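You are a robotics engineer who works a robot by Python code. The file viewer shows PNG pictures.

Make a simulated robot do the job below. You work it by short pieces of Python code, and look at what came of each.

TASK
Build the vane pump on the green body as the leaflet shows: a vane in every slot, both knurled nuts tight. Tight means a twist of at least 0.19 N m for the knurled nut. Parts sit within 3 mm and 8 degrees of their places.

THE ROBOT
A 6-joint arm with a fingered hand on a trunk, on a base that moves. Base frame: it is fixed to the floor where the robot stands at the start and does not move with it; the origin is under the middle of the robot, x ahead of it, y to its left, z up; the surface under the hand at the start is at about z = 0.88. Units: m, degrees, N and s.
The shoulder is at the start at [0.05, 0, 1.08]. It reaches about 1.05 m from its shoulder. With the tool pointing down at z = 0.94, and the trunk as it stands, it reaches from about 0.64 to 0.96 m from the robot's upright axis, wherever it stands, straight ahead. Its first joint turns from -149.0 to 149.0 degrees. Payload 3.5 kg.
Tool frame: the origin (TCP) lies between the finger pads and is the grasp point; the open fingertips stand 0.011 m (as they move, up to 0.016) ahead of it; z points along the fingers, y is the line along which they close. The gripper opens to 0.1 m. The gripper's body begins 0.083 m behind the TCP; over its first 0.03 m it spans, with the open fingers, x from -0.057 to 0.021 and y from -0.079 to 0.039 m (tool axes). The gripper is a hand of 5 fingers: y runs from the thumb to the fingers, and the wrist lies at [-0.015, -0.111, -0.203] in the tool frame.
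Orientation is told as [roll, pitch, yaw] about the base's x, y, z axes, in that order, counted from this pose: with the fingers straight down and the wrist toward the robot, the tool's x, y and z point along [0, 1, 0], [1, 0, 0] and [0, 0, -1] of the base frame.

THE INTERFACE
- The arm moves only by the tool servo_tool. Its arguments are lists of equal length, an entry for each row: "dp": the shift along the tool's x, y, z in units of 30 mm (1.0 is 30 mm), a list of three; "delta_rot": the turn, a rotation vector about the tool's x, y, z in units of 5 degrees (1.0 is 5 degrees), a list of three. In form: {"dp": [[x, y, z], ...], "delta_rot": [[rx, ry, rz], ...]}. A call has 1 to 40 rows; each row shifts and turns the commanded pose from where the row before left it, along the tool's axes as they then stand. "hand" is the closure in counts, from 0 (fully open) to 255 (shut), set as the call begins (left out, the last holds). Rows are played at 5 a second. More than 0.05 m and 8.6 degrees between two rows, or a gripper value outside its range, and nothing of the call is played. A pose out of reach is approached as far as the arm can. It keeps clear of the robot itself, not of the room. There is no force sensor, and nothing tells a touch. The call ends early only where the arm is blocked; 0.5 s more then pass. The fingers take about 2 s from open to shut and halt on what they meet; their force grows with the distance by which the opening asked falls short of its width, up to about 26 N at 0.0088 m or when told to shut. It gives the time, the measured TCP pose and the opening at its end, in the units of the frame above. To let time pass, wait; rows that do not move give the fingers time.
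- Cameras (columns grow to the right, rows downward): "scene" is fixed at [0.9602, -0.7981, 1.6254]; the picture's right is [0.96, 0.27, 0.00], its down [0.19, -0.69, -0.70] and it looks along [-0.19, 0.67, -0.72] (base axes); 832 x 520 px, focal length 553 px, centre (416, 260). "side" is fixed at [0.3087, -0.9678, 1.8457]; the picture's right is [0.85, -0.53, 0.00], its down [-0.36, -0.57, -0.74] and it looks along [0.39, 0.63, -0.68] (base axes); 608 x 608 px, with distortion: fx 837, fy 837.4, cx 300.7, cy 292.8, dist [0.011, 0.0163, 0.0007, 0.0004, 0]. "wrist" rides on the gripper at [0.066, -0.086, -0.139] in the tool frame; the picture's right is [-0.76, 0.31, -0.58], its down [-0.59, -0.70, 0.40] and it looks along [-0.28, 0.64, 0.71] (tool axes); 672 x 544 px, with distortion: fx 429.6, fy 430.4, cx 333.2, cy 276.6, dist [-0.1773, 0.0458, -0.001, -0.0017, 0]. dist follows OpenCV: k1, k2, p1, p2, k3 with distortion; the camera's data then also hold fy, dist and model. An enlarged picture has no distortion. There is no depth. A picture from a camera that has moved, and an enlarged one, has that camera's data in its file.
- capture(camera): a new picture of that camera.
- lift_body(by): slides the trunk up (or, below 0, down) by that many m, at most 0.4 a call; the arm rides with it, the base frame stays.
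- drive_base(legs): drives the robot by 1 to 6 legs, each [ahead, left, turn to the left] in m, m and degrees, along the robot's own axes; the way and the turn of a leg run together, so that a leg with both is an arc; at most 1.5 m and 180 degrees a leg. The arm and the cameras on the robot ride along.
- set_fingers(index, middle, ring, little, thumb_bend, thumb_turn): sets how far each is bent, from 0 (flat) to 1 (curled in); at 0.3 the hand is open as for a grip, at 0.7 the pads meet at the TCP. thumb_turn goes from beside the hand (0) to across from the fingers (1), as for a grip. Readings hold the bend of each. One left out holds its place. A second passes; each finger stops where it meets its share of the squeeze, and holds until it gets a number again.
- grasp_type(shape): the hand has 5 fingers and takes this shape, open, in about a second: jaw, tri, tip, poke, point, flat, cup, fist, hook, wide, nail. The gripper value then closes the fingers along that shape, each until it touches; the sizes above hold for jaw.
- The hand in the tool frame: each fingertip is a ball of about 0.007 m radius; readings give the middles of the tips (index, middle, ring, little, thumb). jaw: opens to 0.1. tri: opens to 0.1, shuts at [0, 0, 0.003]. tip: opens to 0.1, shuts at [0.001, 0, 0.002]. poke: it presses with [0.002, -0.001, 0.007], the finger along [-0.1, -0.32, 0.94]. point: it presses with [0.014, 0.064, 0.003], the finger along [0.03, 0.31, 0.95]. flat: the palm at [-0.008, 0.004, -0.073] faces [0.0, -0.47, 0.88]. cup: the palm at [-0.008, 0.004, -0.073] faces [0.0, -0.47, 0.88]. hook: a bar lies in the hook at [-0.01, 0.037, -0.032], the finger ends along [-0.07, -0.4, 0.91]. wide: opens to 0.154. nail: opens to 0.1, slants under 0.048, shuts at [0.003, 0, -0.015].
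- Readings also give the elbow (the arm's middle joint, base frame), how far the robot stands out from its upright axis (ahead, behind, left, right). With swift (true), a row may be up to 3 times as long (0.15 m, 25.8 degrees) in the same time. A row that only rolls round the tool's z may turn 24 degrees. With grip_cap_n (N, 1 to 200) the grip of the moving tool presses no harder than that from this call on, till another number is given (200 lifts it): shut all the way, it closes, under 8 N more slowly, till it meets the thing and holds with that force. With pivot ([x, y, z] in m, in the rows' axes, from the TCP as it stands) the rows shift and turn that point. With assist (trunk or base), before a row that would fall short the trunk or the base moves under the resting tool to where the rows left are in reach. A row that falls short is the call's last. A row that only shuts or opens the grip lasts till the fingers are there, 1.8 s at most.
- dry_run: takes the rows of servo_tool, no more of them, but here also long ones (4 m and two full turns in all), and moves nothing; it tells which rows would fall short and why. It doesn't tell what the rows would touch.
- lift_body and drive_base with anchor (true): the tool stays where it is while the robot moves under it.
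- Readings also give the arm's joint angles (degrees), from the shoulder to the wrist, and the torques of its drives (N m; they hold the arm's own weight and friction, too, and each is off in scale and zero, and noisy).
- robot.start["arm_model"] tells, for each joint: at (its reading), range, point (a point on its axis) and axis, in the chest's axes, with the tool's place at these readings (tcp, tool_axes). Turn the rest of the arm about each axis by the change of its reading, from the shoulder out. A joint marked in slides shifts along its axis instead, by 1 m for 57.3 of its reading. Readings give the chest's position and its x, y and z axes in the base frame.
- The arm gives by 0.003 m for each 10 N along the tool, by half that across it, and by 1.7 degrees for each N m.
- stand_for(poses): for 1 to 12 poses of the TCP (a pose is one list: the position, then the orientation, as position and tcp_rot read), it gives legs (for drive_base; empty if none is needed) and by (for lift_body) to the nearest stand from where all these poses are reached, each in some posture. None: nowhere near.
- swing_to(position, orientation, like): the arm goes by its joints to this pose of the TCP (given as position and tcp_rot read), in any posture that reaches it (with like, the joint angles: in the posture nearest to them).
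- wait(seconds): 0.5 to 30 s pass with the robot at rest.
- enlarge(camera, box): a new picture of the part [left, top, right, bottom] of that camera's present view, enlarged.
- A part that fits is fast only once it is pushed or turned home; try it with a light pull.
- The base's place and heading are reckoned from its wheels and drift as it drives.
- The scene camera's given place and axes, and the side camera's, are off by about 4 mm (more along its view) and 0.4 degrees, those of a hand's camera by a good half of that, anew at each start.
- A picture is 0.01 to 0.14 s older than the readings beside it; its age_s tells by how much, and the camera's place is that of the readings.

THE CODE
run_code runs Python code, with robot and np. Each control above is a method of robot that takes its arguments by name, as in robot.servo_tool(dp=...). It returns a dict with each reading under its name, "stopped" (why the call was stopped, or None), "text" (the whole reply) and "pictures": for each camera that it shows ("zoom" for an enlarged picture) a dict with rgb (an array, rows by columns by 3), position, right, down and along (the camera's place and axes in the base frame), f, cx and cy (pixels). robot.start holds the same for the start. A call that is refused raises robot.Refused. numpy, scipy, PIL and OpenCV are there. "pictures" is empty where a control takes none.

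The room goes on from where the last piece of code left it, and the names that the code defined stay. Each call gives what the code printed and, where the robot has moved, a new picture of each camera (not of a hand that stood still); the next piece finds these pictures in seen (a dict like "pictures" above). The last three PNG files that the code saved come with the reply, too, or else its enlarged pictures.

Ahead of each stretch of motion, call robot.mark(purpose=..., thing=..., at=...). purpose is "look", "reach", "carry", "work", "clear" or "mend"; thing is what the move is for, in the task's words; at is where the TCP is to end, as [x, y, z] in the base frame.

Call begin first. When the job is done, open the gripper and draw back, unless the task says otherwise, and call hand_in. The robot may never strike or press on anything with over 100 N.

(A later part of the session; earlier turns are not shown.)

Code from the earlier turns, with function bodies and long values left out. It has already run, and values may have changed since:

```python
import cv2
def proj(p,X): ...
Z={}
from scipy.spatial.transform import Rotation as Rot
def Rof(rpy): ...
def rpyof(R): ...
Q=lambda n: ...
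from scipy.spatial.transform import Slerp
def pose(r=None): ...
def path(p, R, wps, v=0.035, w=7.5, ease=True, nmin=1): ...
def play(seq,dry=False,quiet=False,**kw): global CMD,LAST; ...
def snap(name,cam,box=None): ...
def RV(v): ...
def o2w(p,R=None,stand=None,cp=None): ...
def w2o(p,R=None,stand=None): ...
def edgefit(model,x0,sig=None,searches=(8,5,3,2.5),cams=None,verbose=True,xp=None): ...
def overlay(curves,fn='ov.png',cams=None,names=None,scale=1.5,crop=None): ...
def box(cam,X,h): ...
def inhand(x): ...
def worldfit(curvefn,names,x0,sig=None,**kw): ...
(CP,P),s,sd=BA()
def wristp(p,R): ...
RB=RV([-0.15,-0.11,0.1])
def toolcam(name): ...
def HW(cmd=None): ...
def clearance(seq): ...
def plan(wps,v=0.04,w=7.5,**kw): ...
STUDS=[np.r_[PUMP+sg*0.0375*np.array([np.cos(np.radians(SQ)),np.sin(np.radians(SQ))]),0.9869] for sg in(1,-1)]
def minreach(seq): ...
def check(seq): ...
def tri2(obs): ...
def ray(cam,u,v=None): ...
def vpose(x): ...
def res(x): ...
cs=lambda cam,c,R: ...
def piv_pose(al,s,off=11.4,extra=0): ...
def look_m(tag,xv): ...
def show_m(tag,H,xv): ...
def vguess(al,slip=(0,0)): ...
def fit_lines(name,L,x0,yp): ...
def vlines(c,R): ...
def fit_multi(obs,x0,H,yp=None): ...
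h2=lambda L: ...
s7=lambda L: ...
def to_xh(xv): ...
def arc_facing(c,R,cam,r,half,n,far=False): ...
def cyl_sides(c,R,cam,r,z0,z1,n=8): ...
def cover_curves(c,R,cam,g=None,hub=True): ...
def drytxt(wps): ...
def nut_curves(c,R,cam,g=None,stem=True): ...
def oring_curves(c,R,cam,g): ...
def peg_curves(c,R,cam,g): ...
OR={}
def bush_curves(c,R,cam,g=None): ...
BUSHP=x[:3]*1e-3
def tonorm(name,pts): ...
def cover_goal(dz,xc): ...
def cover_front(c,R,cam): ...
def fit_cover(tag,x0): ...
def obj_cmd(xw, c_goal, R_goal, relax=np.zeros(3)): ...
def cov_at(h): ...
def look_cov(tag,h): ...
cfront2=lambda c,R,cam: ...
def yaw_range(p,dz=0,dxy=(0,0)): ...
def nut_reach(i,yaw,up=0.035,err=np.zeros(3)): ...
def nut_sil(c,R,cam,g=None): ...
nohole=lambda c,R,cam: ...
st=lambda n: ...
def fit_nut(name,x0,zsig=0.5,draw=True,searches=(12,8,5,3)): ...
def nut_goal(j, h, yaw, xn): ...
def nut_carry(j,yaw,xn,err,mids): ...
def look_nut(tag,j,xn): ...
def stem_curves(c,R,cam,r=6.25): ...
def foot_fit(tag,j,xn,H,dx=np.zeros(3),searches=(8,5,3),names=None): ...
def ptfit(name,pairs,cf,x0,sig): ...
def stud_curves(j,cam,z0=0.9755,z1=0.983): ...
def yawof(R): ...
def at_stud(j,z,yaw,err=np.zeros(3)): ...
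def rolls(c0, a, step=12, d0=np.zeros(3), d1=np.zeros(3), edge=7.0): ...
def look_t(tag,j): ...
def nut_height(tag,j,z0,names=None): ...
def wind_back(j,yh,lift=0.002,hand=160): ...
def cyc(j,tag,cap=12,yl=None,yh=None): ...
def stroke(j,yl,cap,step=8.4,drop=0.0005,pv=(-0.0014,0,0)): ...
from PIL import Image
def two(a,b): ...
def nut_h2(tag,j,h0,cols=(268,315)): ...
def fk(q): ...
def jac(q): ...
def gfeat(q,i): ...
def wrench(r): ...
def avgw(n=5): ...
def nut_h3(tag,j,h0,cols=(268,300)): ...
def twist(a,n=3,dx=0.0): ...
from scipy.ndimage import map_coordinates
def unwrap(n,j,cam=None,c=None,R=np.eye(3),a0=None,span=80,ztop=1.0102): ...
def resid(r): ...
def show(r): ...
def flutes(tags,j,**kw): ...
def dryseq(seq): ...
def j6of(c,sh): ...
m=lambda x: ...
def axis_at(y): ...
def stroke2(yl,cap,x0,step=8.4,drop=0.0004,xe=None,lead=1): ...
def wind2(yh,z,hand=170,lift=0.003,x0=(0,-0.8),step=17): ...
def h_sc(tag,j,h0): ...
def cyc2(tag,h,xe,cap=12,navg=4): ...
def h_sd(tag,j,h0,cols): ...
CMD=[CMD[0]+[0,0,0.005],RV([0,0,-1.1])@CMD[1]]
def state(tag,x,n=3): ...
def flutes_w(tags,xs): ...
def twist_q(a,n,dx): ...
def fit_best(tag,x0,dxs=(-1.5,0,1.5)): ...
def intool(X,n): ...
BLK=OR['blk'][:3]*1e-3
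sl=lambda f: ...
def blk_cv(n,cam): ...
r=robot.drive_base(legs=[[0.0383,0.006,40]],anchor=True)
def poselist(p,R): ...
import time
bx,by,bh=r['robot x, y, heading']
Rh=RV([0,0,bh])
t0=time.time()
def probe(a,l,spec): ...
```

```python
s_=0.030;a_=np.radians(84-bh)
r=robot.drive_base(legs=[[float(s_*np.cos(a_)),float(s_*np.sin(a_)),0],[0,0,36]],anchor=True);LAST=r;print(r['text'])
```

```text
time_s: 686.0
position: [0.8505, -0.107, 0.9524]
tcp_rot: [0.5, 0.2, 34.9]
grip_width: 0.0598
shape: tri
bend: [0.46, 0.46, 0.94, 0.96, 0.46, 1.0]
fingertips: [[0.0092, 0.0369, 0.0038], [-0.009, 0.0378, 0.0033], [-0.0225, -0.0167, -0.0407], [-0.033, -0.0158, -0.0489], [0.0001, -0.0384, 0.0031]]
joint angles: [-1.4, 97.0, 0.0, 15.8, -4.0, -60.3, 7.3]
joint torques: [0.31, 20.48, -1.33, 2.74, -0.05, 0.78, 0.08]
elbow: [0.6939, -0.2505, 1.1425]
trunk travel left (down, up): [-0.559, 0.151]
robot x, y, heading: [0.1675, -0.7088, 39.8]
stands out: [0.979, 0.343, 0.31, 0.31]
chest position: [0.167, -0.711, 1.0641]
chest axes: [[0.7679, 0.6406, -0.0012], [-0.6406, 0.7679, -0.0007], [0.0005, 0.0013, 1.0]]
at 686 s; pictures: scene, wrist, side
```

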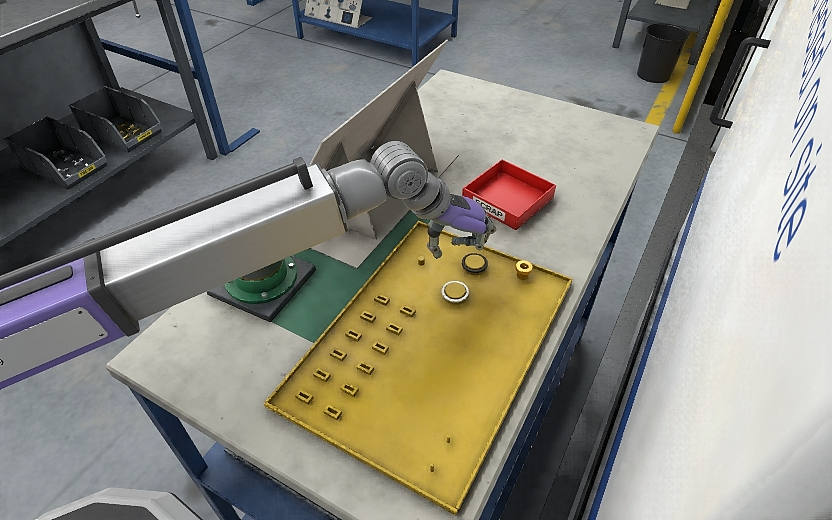

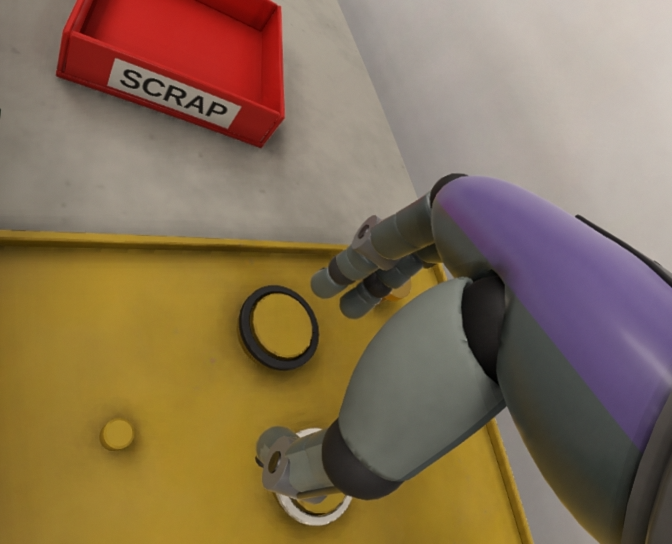

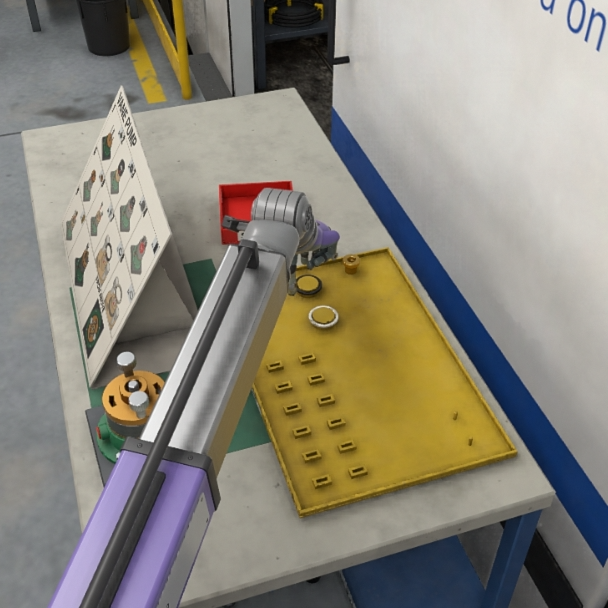

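```python
def ring_init(name,dark=True):
    im=Z[name]['rgb'].astype(float);m=(im.max(2)<75)&(im.max(2)-im.min(2)<28) if dark else (im.min(2)>150)&(im.max(2)-im.min(2)<45)
    return m
def ring_in_tool(name,g,x0,zsig=1.0,tsig=1.0,rng=8,draw=True,dark=True):
    # coarse search on a ring-coloured mask, then an edge fit; x: centre of the top face (mm, tool), tilt
    q=toolcam(name);m=ring_init(name,dark).astype(float);m=cv2.GaussianBlur(m,(0,0),2);th=np.linspace(0,2*np.pi,90,endpoint=False);best=(-1,None)
    for dx in np.arange(-rng,rng+.1,.7):
        for dy in np.arange(-rng,rng+.1,.7):
            c,R=inhand(np.array(x0)+[dx,dy,0,0,0,0]);P=c+(np.c_[np.cos(th),np.sin(th),0*th]*(g[0]+g[1])/2e3-[0,0,0.001])@R.T;u=proj(q,P)
            s=map_coordinates(m,[u[:,1],u[:,0]],order=1).mean()
            if s>best[0]: best=(s,np.array(x0)+[dx,dy,0,0,0,0])
    mm=lambda x:[(name,cv) for cv in oring_curves(*inhand(np.r_[x,0]),q,g)]
    x=edgefit(mm,best[1][:5],sig=[3,3,zsig,tsig,tsig],cams={name:q},searches=(7,4,3))
    if draw: overlay(mm(x),'ov.png',cams={name:q},scale=1.3)
    return np.r_[x,0]
GB=OR['blk'][3:6];GW=OR['wht'][3:6]
Hk=HW(Z['k1']['cmd']);x0=np.r_[Hk[1].T@(BLK-Hk[0])*1e3,0,0,0];print(x0)
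xb0=ring_in_tool('k1',GB,x0,zsig=1.5,tsig=0.5)
CMD=[np.array(r['position'])-np.array([-0.0015,0.0005,0]),RB.T@Rof(r['tcp_rot'])]
snap('k2','wrist',[180,230,400,408]);snap('k2f','wrist');xb=ring_in_tool('k2',GB,xb0,zsig=1.5,tsig=0.5,rng=3)
```

```text
[ 5.3096 33.5233 55.      0.      0.      0.    ]
fit [ 3.03 36.73 52.04 -0.02 -0.29] n 130 of 130 medabs 0.21 sd [0.08 0.15 0.26 0.19 0.19]
fit [ 1.91 36.33 52.97  0.09 -0.4 ] n 130 of 130 medabs 0.22 sd [0.08 0.15 0.26 0.19 0.19]
at 686 s; pictures: ov.png
```

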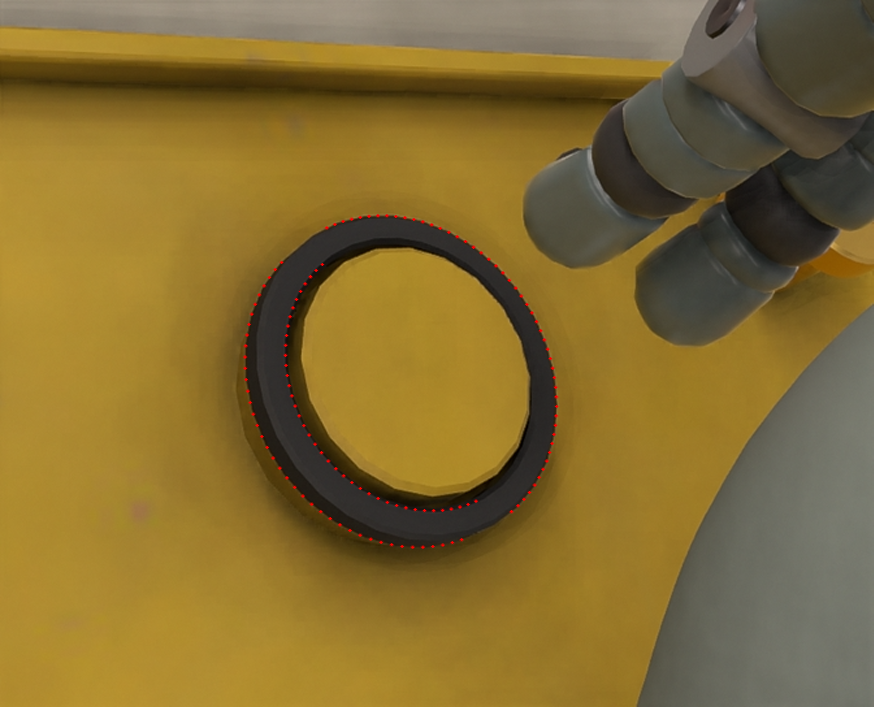

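```python
STAND=3;pm,Rm=pose();dth=CP['st2'][2]+0.8;Rw=RV([0,0,dth])@Rm;ptrue=BLK-Rw@(xb[:3]*1e-3)
CP['st3']=np.array([0,0,dth]);e=ptrue-o2w(pm);CP['st3'][:2]=e[:2]*1e3;print(CP['st3'],e[2])
BIAS=np.array([0,0,e[2]]);CMD=[pm.copy(),RB.T@Rm]
b=r['robot x, y, heading'];SH=np.array([b[0]+0.05*np.cos(np.radians(b[2])),b[1]+0.05*np.sin(np.radians(b[2])),1.064]);print(SH,np.linalg.norm(wristp(*CMD)-SH),0.4817+r['joint angles'][3]/57.3)
XR=np.array([0,-0.3,1.9]);R36=Rof([0,0,36]);pg=BLK-R36@XR*1e-3
seq=plan([(pg+[-0.004,-0.004,0.022],R36),(pg+[0,0,0.010],R36),(pg+[0,0,0.001],R36)],v=0.016);seq+=[seq[-1]];check(seq);print(len(seq),clearance(seq))
robot.mark(purpose='reach',thing='black O-ring',at=[float(v) for v in pg])
r=play(seq);RBX=[215,250,425,420];snap('k3','wrist',RBX);xb=ring_in_tool('k3',GB,np.r_[XR+[0,0,1],0,0,0],zsig=1.5,tsig=0.5,rng=4)
```

```text
[-6.7204 -4.2101  0.9758] -0.0006621858684424664
[ 0.2059 -0.6768  1.064 ] 0.7543654921423734 0.7574417102966842
7 (np.float64(0.0650947411539077), (0, 0))
t 687.7 pos [ 0.8788 -0.0853  0.9035] rot [0.1, -0.1, 34.9] err mm [-0.2 -1.1  1.3] deg [-0.01 -0.13 -0.02] w 0.0598 stop None
fit [1.06 0.57 3.57 0.22 0.  ] n 115 of 130 medabs 0.32 sd [0.07 0.1  0.18 0.16 0.16]
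at 688 s; pictures: scene, wrist, side, ov.png
```

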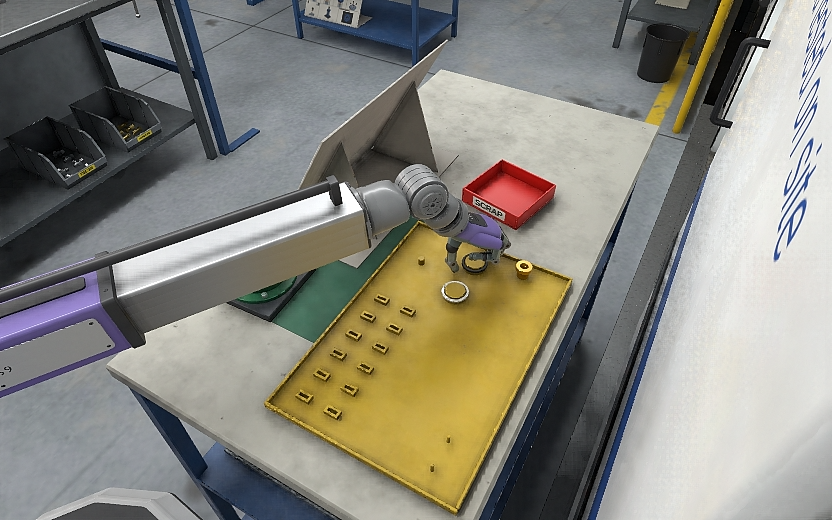

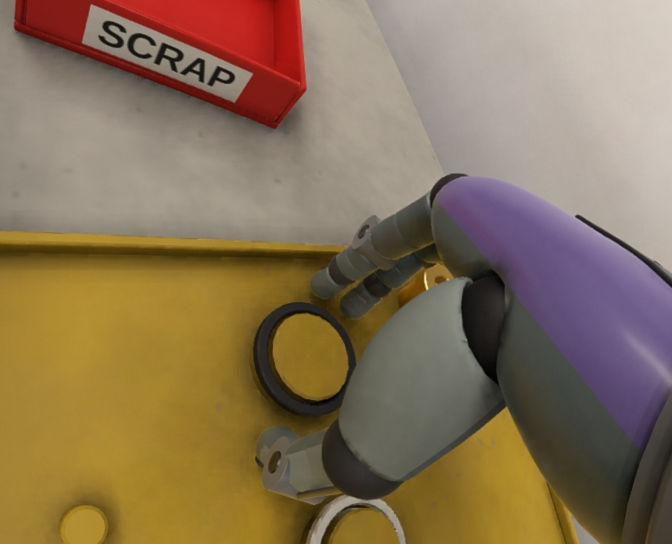

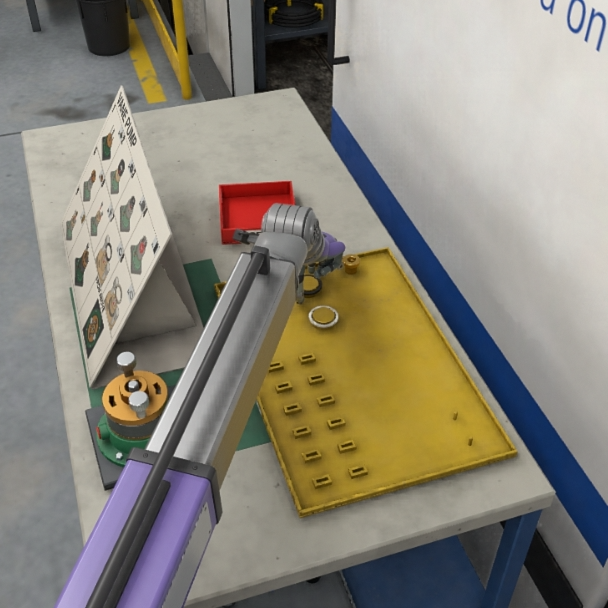

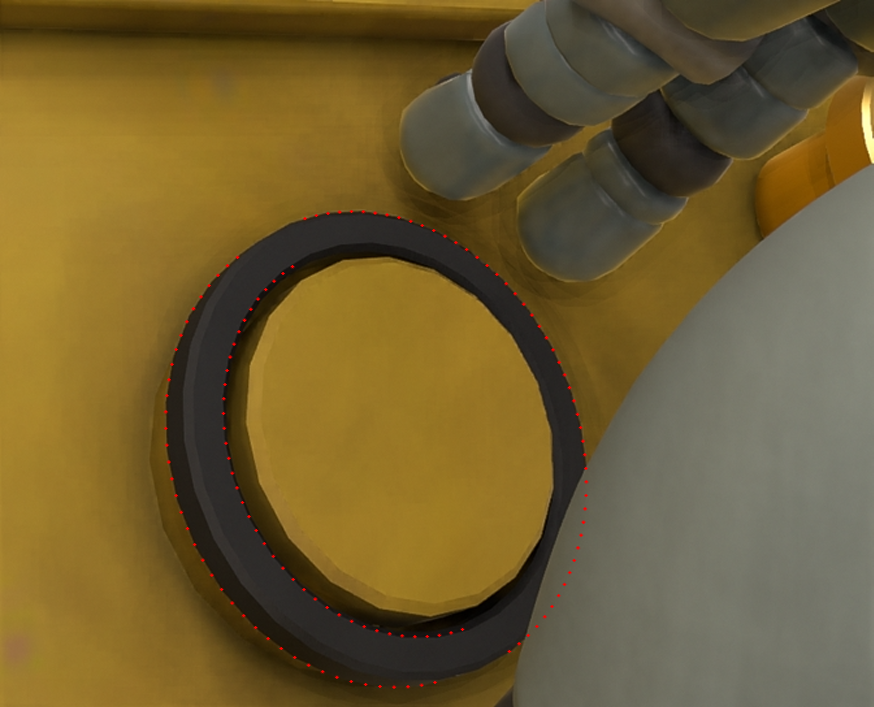

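```python
XR=np.array([0,-0.3,1.3]);d=(xb[:3]-XR)*1e-3;c1=(CMD[0]+CMD[1]@d,CMD[1]);r=play([c1,c1])
snap('k4','wrist',RBX);xb=ring_in_tool('k4',GB,np.r_[XR,0,0,0],zsig=1.0,tsig=0.5,rng=2)
if abs(xb[2]-1.3)<0.9:
    r=play([c1]*5,hand=255,grip_cap_n=7);print(r['fingertips'],r['bend'])
    snap('k5','wrist',RBX);xb=ring_in_tool('k5',GB,xb,zsig=1.0,tsig=2,rng=2)
```

```text
t 688.2 pos [ 0.8791 -0.0825  0.9001] rot [0.1, -0.1, 34.9] err mm [-0.   0.3  0.1] deg [-0.01 -0.13 -0.02] w 0.0598 stop None
fit [-0.28 -1.82  0.83  0.29 -0.02] n 101 of 130 medabs 0.33 sd [0.09 0.16 0.27 0.21 0.18]
t 690.5 pos [ 0.8791 -0.0826  0.9004] rot [0.1, -0.1, 34.9] err mm [-0.   0.2  0.4] deg [-0.01 -0.13 -0.02] w 0.0394 stop None
[[0.0082, 0.0246, 0.0048], [-0.0096, 0.0247, 0.0044], [-0.023, -0.0194, -0.0517], [-0.032, -0.0175, -0.0597], [0.0002, -0.031, 0.0031]] [0.55, 0.56, 1.0, 1.0, 0.53, 1.0]
fit [-0.36 -2.45  2.31  0.65 -0.75] n 97 of 130 medabs 0.35 sd [0.09 0.14 0.26 0.23 0.2 ]
at 691 s; pictures: scene, wrist, side, ov.png
```

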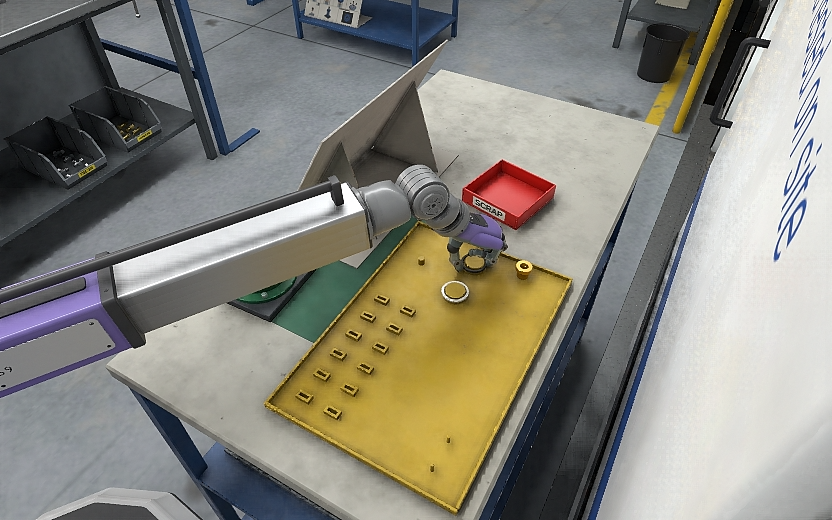

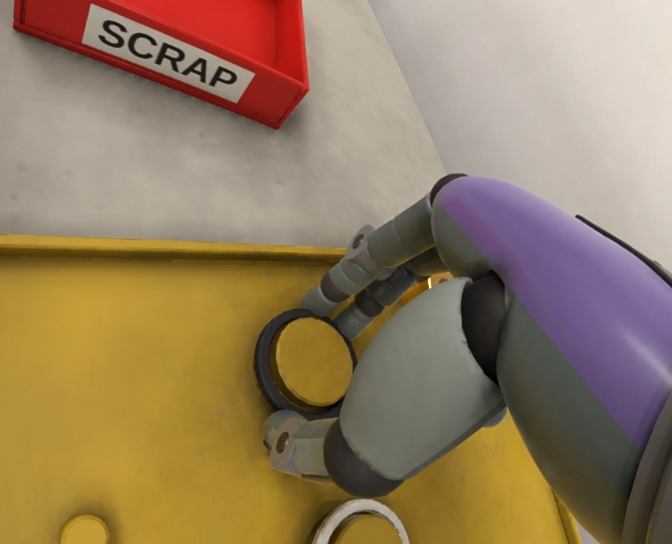

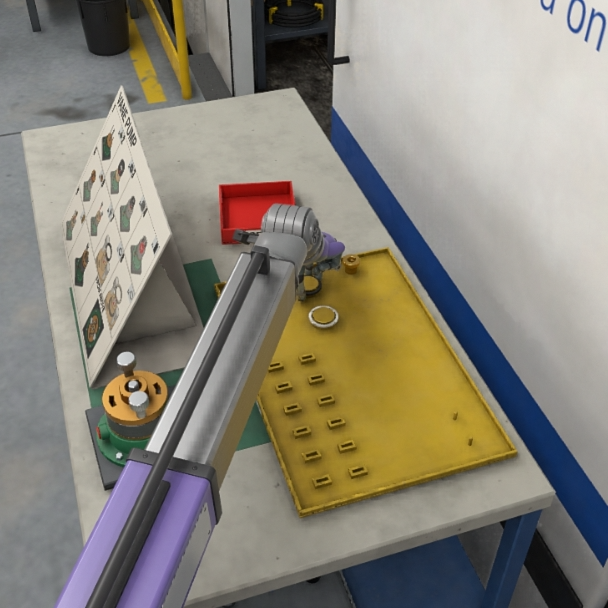

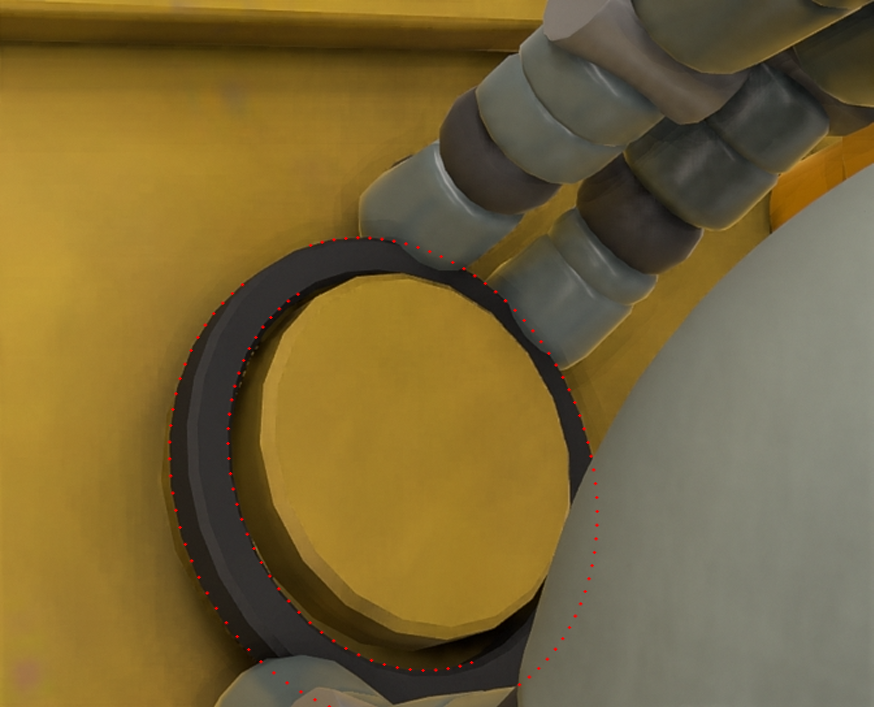

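```python
PAX=np.array([0.5059,-0.2206]);YP=4
robot.mark(purpose='carry',thing='black O-ring',at=[0.506,-0.2206,0.985])
seq=path(CMD[0],CMD[1],[(CMD[0]+[0,0,0.016],CMD[1])],v=0.005,ease=False);r=play(seq);print(r['fingertips'])
snap('k6','wrist',RBX);xb=ring_in_tool('k6',GB,xb,zsig=1.0,tsig=2,rng=2)
```

```text
t 691.7 pos [ 0.8796 -0.0821  0.917 ] rot [0.1, -0.1, 34.9] err mm [0.5 0.7 1. ] deg [-0.01 -0.13 -0.02] w 0.0387 stop None
[[0.0082, 0.0246, 0.0048], [-0.0096, 0.0247, 0.0044], [-0.0224, -0.0187, -0.055], [-0.0316, -0.0166, -0.0618], [0.0002, -0.031, 0.0031]]
fit [-0.37 -2.35  2.3   0.99 -0.19] n 85 of 130 medabs 0.40 sd [0.1  0.17 0.29 0.26 0.22]
at 692 s; pictures: scene, wrist, side, ov.png
```

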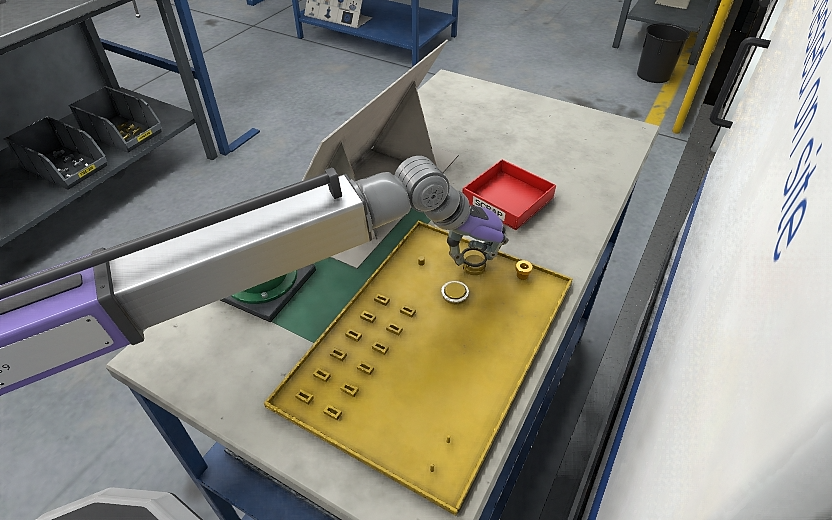

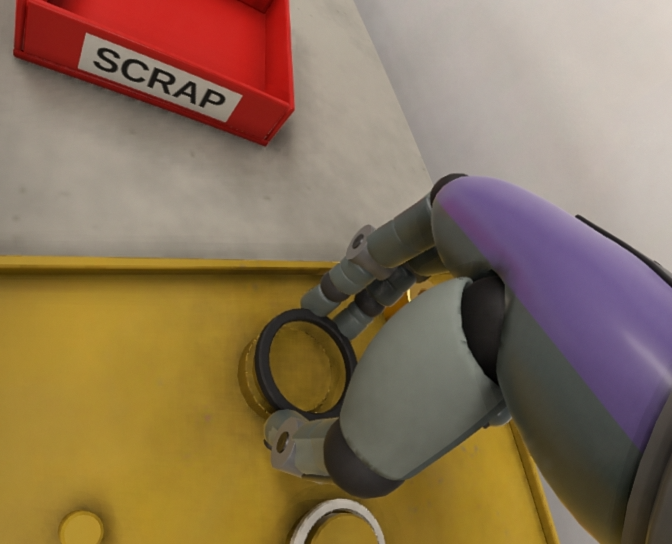

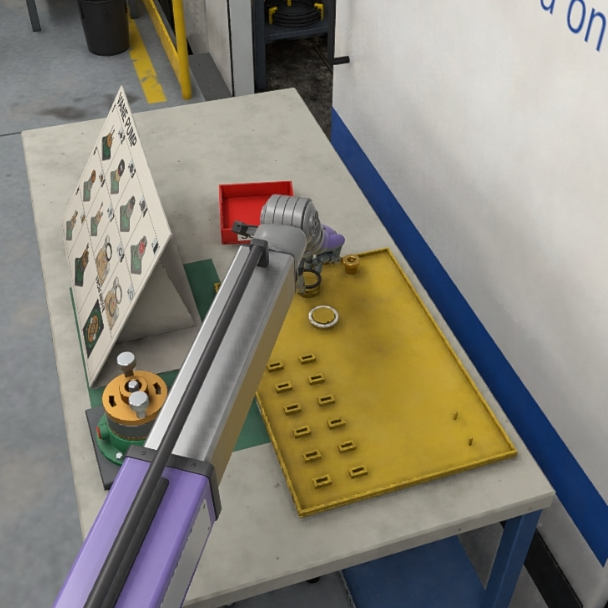

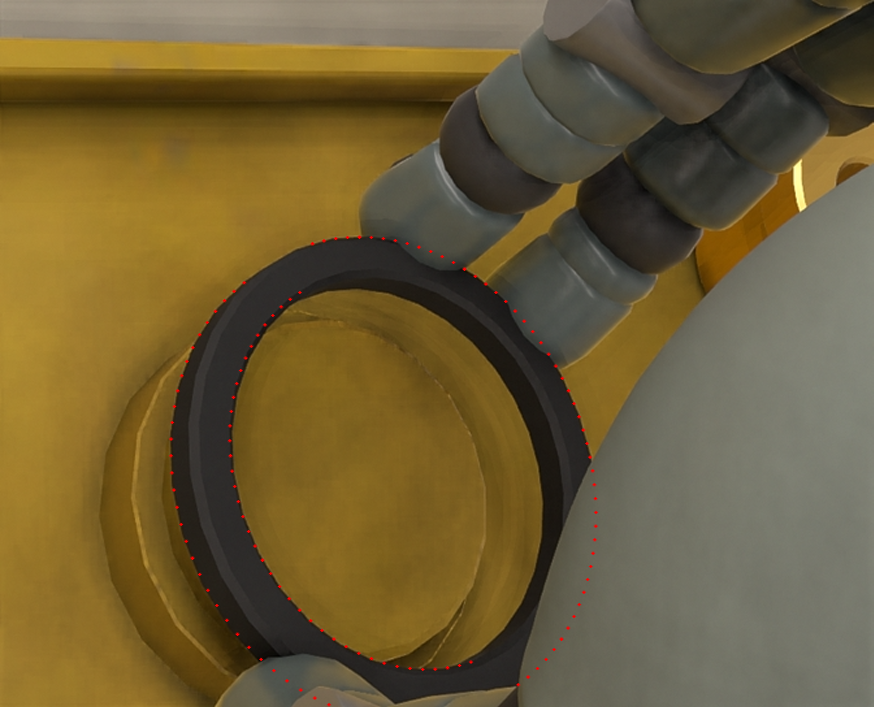

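```python
def to_pump(x,ztop,yaw=YP,err=np.zeros(3),v=0.035):
    p0,R0_=HW();R1=Rof([0,0,yaw]);sl=lambda f:Slerp([0,1],Rot.from_matrix([R0_,R1]))([f]).as_matrix()[0]
    p=np.r_[PAX,ztop]-R1@(x[:3]*1e-3)-err
    wps=[(p0+[-0.02,-0.025,0.03],sl(.05)),(np.array([0.755,-0.24,1.0]),sl(.45)),(np.array([0.62,-0.285,p[2]+0.018]),sl(.9)),(p+[0.025,-0.018,0.016],R1),(p+[0.003,-0.002,0.007],R1),(p,R1)]
    seq=plan(wps,v=v);seq+=[seq[-1]];check(seq);print(len(seq),clearance(seq),minreach(seq));assert clearance(seq)[0]>0.025;return seq,p
seq,p=to_pump(xb,1.0102+0.006+0.0048)
r=play(seq);print(r['fingertips'])
def look_p(tag):
    X=np.r_[PAX,0.995];snap(tag,'wrist',RBX);snap(tag+'w','wrist',[130,230,430,473]);snap(tag+'sc','scene',box('scene',X,70));snap(tag+'sd','side',box('side',X,51))
look_p('k7');xb=ring_in_tool('k7',GB,xb,zsig=0.7,tsig=2,rng=1.4)
Image.fromarray(np.hstack([Z['k7sc']['rgb'],Z['k7sd']['rgb'][:520]])).save('d1.png');Image.fromarray(Z['k7w']['rgb']).save('d2.png')
```

```text
17 (np.float64(0.04195809447625351), (4, 0)) 0.5056164508490079
t 696.2 pos [ 0.5144 -0.2122  1.0237] rot [-0.2, -0.2, 3.3] err mm [-1.1  2.2 -0.3] deg [-0.34 -0.32  0.38] w 0.0387 stop None
[[0.0082, 0.0246, 0.0048], [-0.0096, 0.0247, 0.0044], [-0.0224, -0.0187, -0.055], [-0.0316, -0.0166, -0.0618], [0.0002, -0.031, 0.0031]]
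fit [-0.17 -2.49  2.03  1.13 -0.17] n 89 of 130 medabs 0.42 sd [0.09 0.15 0.27 0.23 0.22]
at 696 s; pictures: scene, wrist, side, ov.png, d1.png, d2.png
```

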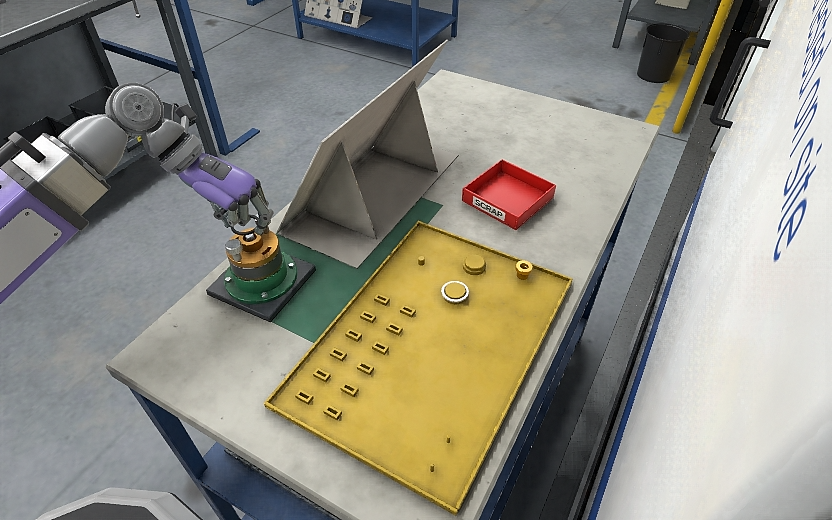

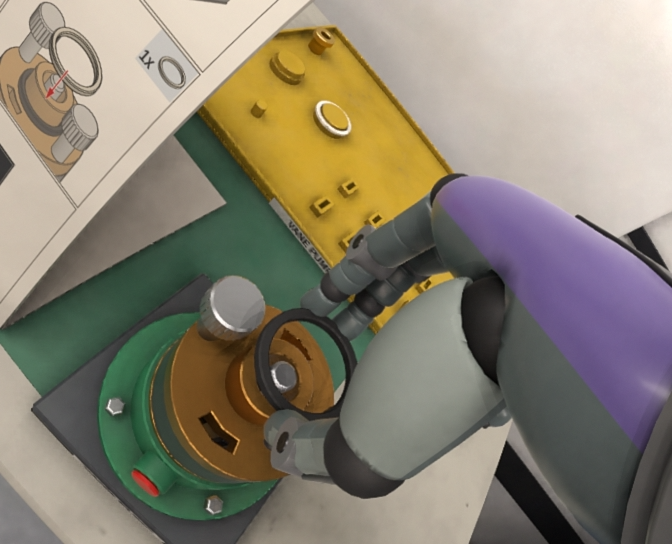

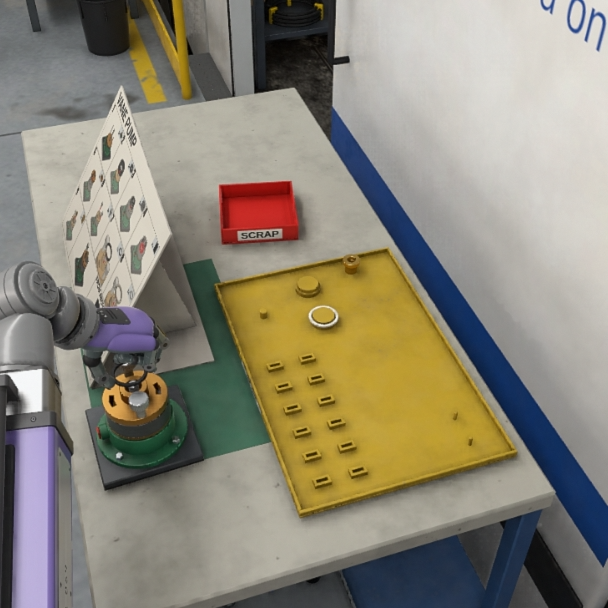

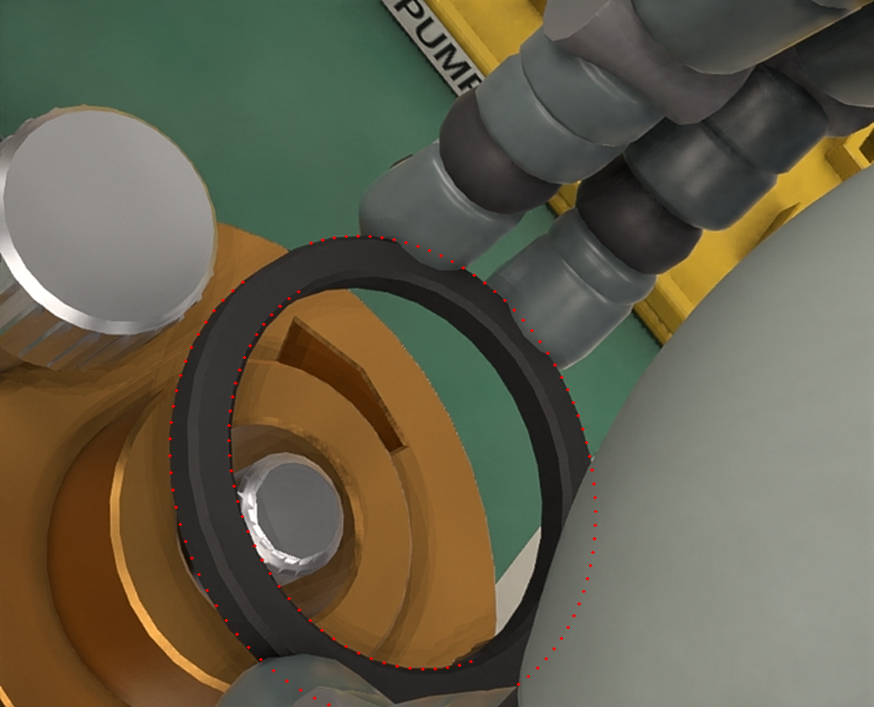

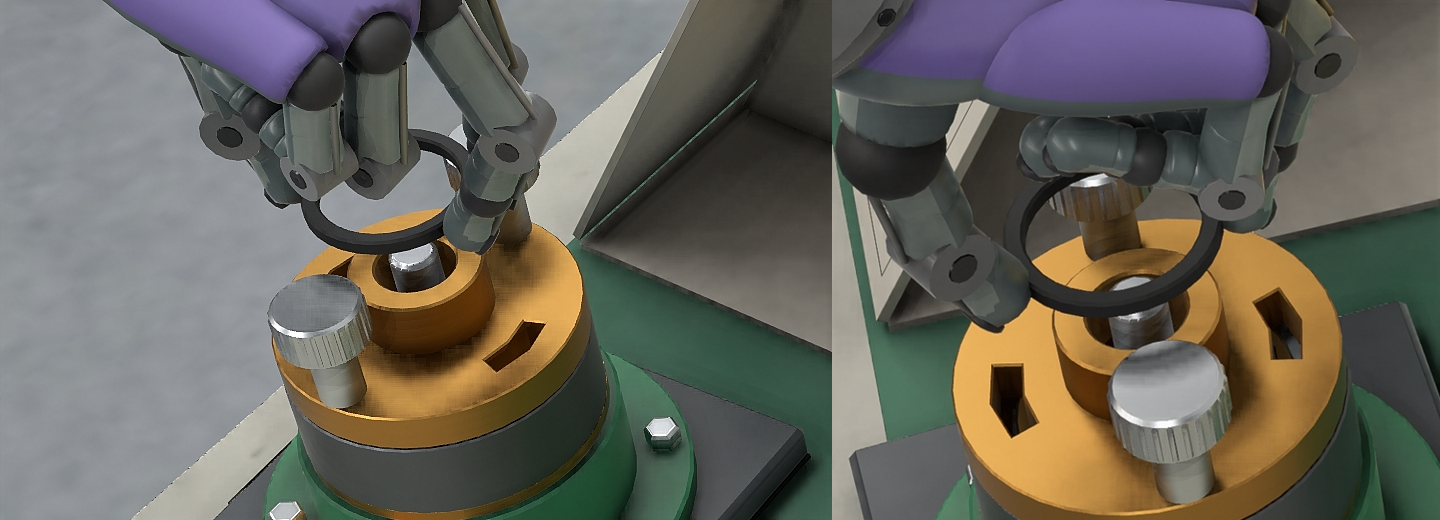

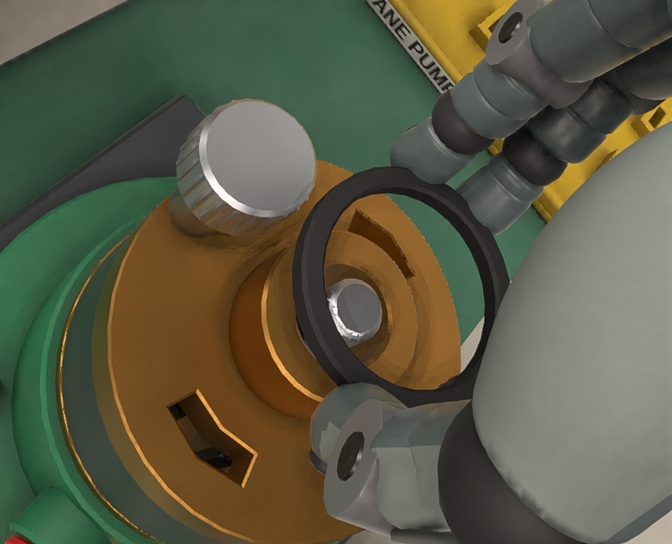

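```python
def ring_cv2(c,R,cam,g):
    Ro,Ri,T=g;up=R[:,2]*1e-3
    return oring_curves(c,R,cam,g)+[arc_facing(c-up*(T-.5),R,cam,Ri+.1,65,30,True)]
def ring_world(tag,g,c0,R0=np.eye(3),rng=6,dark=True,zsig=2,tsig=2,draw=True):
    names=[tag+'sc',tag+'sd'];cams={n:Q(n) for n in names};ms={n:cv2.GaussianBlur(ring_init(n,dark).astype(float),(0,0),2) for n in names};th=np.linspace(0,2*np.pi,90,endpoint=False);best=(-1,None)
    P=(np.c_[np.cos(th),np.sin(th),0*th]*(g[0]+g[1])/2e3-[0,0,g[2]/2e3])@R0.T
    for dx in np.arange(-rng,rng+.1,.5):
        for dy in np.arange(-rng,rng+.1,.5):
            c=c0+[dx*1e-3,dy*1e-3,0];s=0
            for n in names: u=proj(cams[n],c+P);s+=map_coordinates(ms[n],[u[:,1],u[:,0]],order=1).mean()
            if s>best[0]: best=(s,c)
    m=lambda x:[(n,cv) for n in names for cv in ring_cv2(x[:3]*1e-3,RV([x[3],x[4],0]),cams[n],g)]
    t0=np.degrees([-R0[1,2],R0[0,2]]);x=edgefit(m,np.r_[best[1]*1e3,t0],sig=[3,3,zsig,tsig,tsig],cams=cams,searches=(6,4,3))
    if draw: overlay(m(x),'ov.png',cams=cams,scale=1.2)
    print('ring vs axis',np.round(x[:2]-PAX*1e3,2),'top %.2f'%x[2],'tilt',np.round(x[3:],1));return x
cams={n:Q(n) for n in['k7sc','k7sd']}
xc=worldfit(lambda c,R,cam:cover_curves(c,R,cam,hub=True),['k7sc','k7sd'],np.array([505.8,-220.6,975.05,0,0,78.4]),sig=[1,1,1,.3,.3,1],searches=(4,3,2.5))
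for j,ns in[(1,['k7sc','k7sd'])]:
    m=lambda x:[(n,cv) for n in ns for cv in nut_curves(x*1e-3,np.eye(3),cams[n])];print(edgefit(m,np.r_[STUDS[j][:2]*1e3,1010.0],sig=[1,1,1],cams=cams,searches=(4,3)))
H=HW();c_,R_=inhand(xb);xw=ring_world('k7',GB,H[0]+H[1]@c_,H[1]@R_);print((H[0]+H[1]@c_)*1e3)
```

```text
fit [ 505.71 -220.48  975.05    0.2     0.19   78.2 ] n 521 of 668 medabs 0.60 sd [0.03 0.05 0.05 0.06 0.07 0.14]
fit [ 499.02 -257.48 1010.06] n 239 of 248 medabs 0.51 sd [0.03 0.07 0.07]
[ 499.0153 -257.4811 1010.0605]
fit [ 504.6  -219.92 1022.36    0.19    0.5 ] n 231 of 320 medabs 0.34 sd [0.04 0.08 0.09 0.11 0.18]
ring vs axis [-1.3   0.68] top 1022.36 tilt [0.2 0.5]
[ 505.7421 -220.4059 1021.2735]
at 696 s; pictures: ov.png
```

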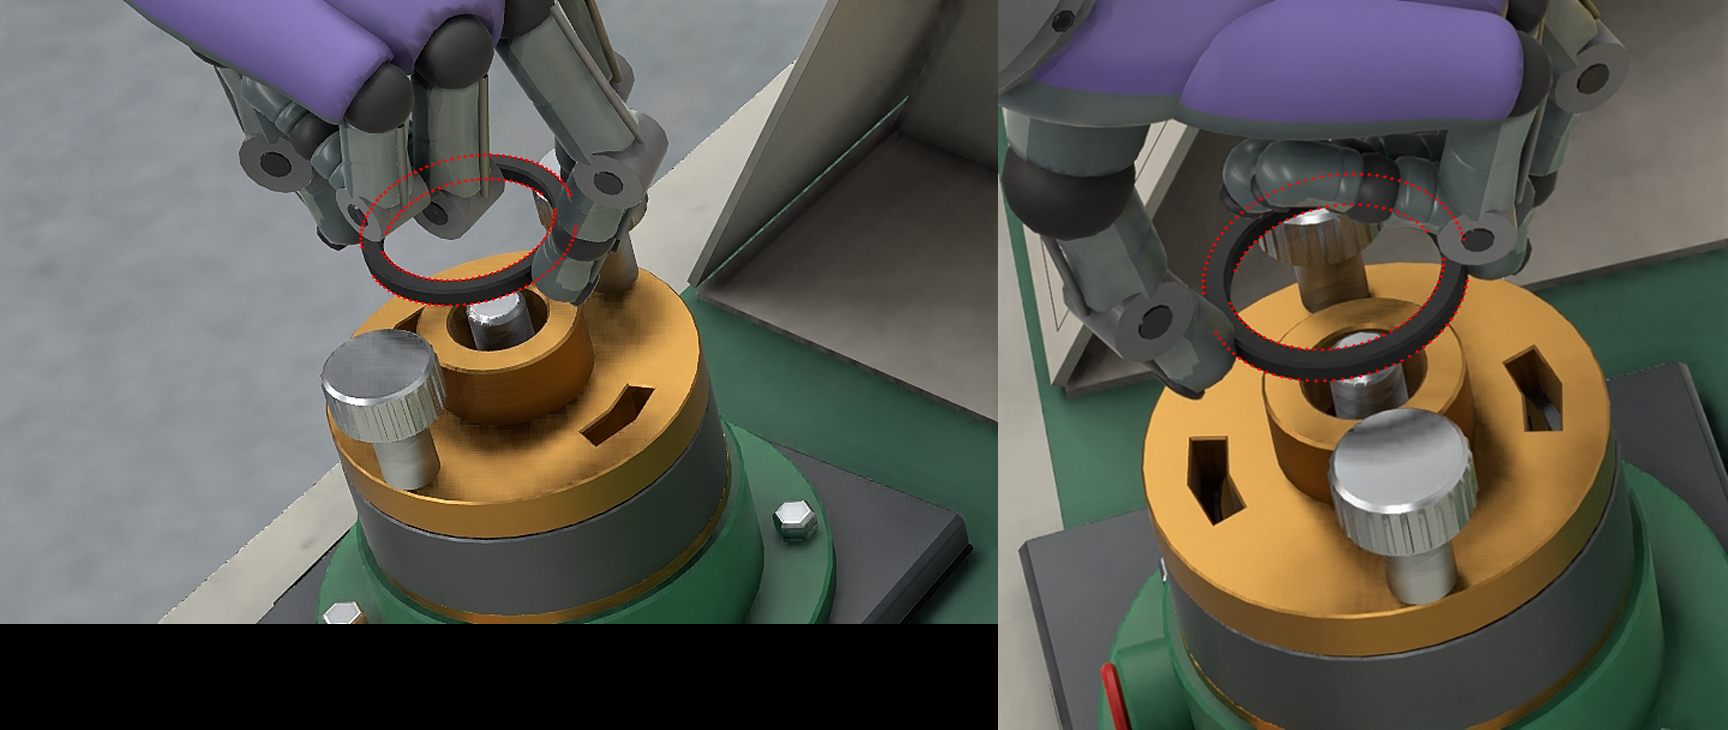

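```python
def ring_step(xw,top,tag,g,dark=True,gain=0.8,v=0.003,off=(0,0),xy=True):
    d=np.r_[(PAX*1e3+off-xw[:2])*gain*xy,top-xw[2]]*1e-3;seq=path(CMD[0],CMD[1],[(CMD[0]+d,CMD[1])],v=v,ease=False);r=play(seq);show(r)
    look_p(tag);return ring_world(tag,g,xw[:3]*1e-3+d,RV([xw[3],xw[4],0]),rng=2.5,dark=dark,zsig=1.5)
xw=ring_step(xw,1016.2,'k8',GB)
```

```text
t 697.1 pos [ 0.5153 -0.2133  1.0149] rot [-0.3, -0.1, 3.2] err mm [-1.3  1.7 -2.9] deg [-0.44 -0.23  0.28] w 0.0393 stop None
697.1 res [-0.29 -1.53  0.43  0.01  0.07 -0.06] F [0.7 1.  2.3] M [-0.03 -0.05 -0.05] [ 8.2 24.6  4.8] [-9.9 23.9  3.1] [  1.  -30.5   2.9]
fit [ 505.46 -220.73 1015.81   -1.84    0.42] n 228 of 320 medabs 0.34 sd [0.04 0.09 0.1  0.11 0.18]
ring vs axis [-0.44 -0.13] top 1015.81 tilt [-1.8  0.4]
at 697 s; pictures: scene, wrist, side, ov.png
```

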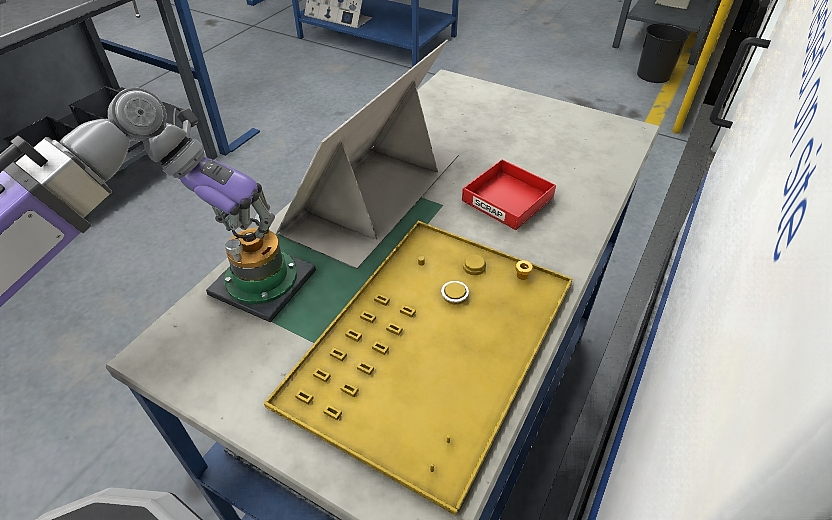

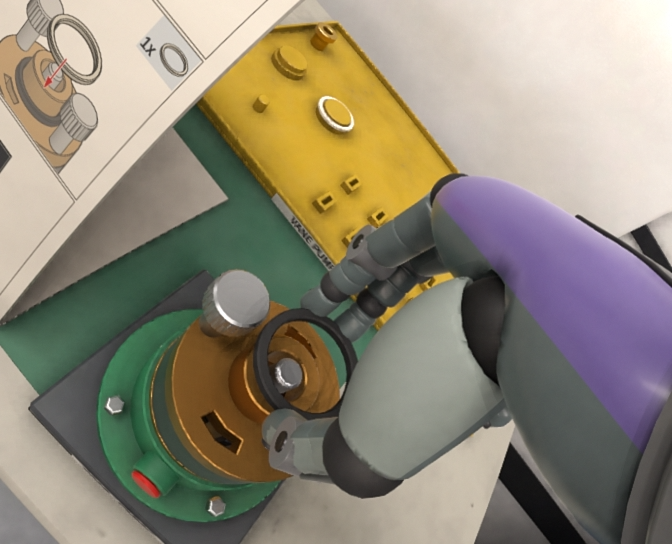

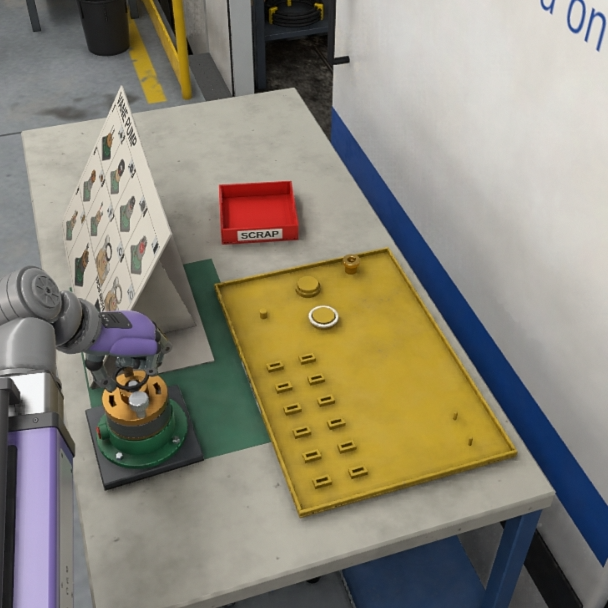

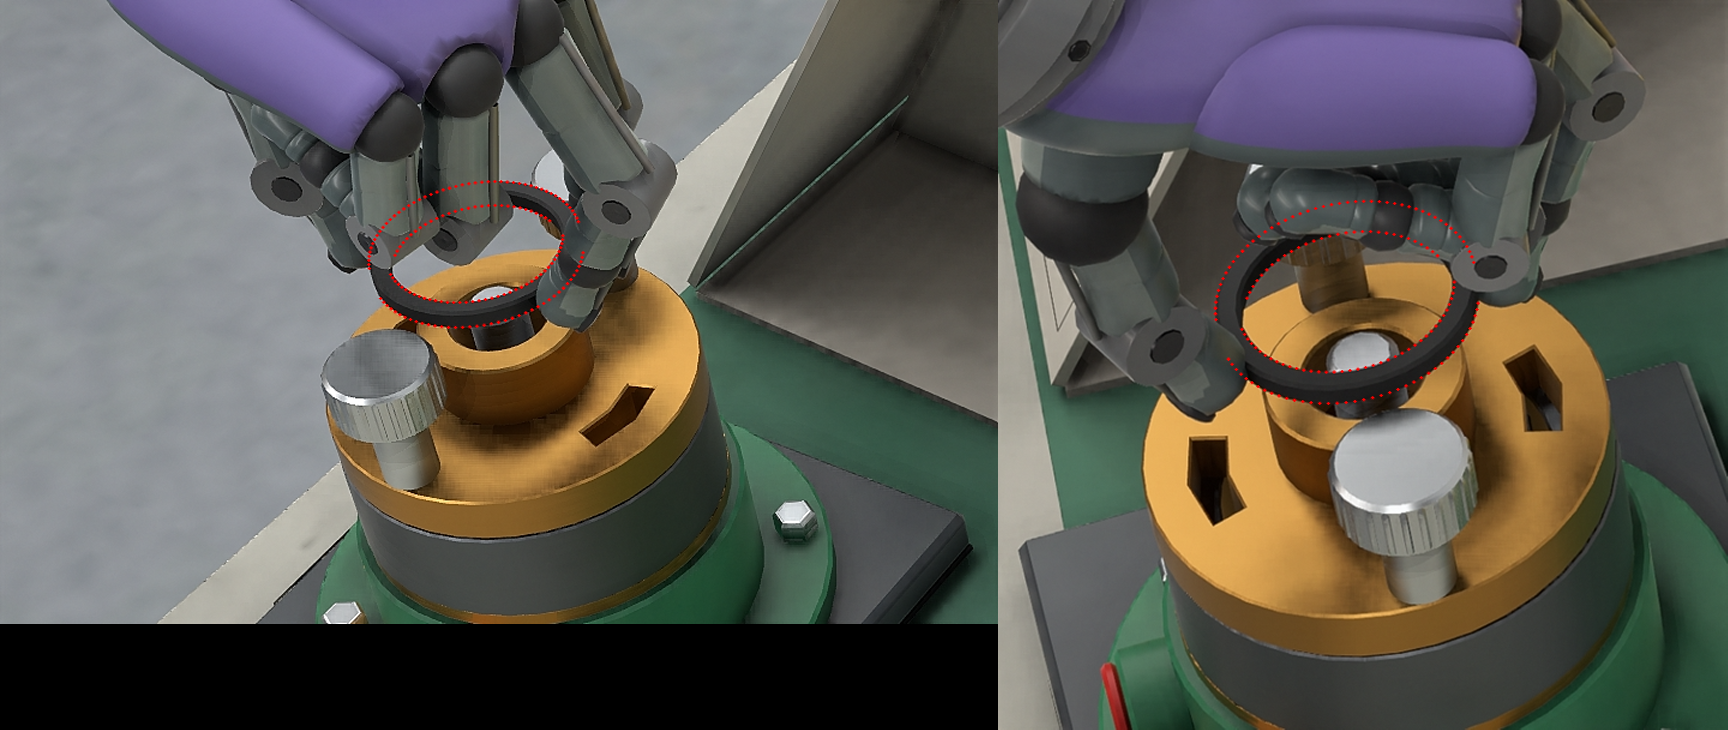

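```python
xw=ring_step(xw,1009.0,'k9',GB,gain=0.6,v=0.0025)
if abs(xw[2]-1009)<1.5 and np.abs(xw[3:]).max()<4: xw=ring_step(xw,999.3,'k10',GB,gain=0.6,v=0.003)
```

```text
t 698.0 pos [ 0.5152 -0.2141  1.0079] rot [-0.2, -0.2, 3.3] err mm [-1.6  0.8 -3.1] deg [-0.34 -0.32  0.38] w 0.0395 stop None
698.0 res [-0.26 -1.59  0.66  0.04  0.04  0.04] F [1.  1.  2.5] M [-0.03 -0.05  0.07] [ 8.2 24.6  4.8] [-9.9 23.9  3.1] [  0.1 -31.    2.8]
fit [ 505.34 -221.2  1008.5    -1.99    0.37] n 222 of 320 medabs 0.42 sd [0.04 0.09 0.1  0.12 0.18]
ring vs axis [-0.56 -0.6 ] top 1008.50 tilt [-2.   0.4]
t 699.2 pos [ 0.5178 -0.2147  0.9998] rot [-0.2, -0.2, 3.2] err mm [ 0.6 -0.2 -2. ] deg [-0.34 -0.32  0.28] w 0.0395 stop None
699.2 res [-0.63 -1.94 -0.13 -0.02 -0.01  0.06] F [0.6 0.6 2.7] M [-0.09 -0.02  0.08] [ 8.2 24.6  4.8] [-9.8 24.7  2.3] [  0.1 -31.    2.8]
fit [ 507.46 -221.64 1000.32   -2.01    0.32] n 202 of 320 medabs 0.31 sd [0.04 0.09 0.09 0.12 0.17]
ring vs axis [ 1.56 -1.04] top 1000.32 tilt [-2.   0.3]
at 699 s; pictures: scene, wrist, side, ov.png
```

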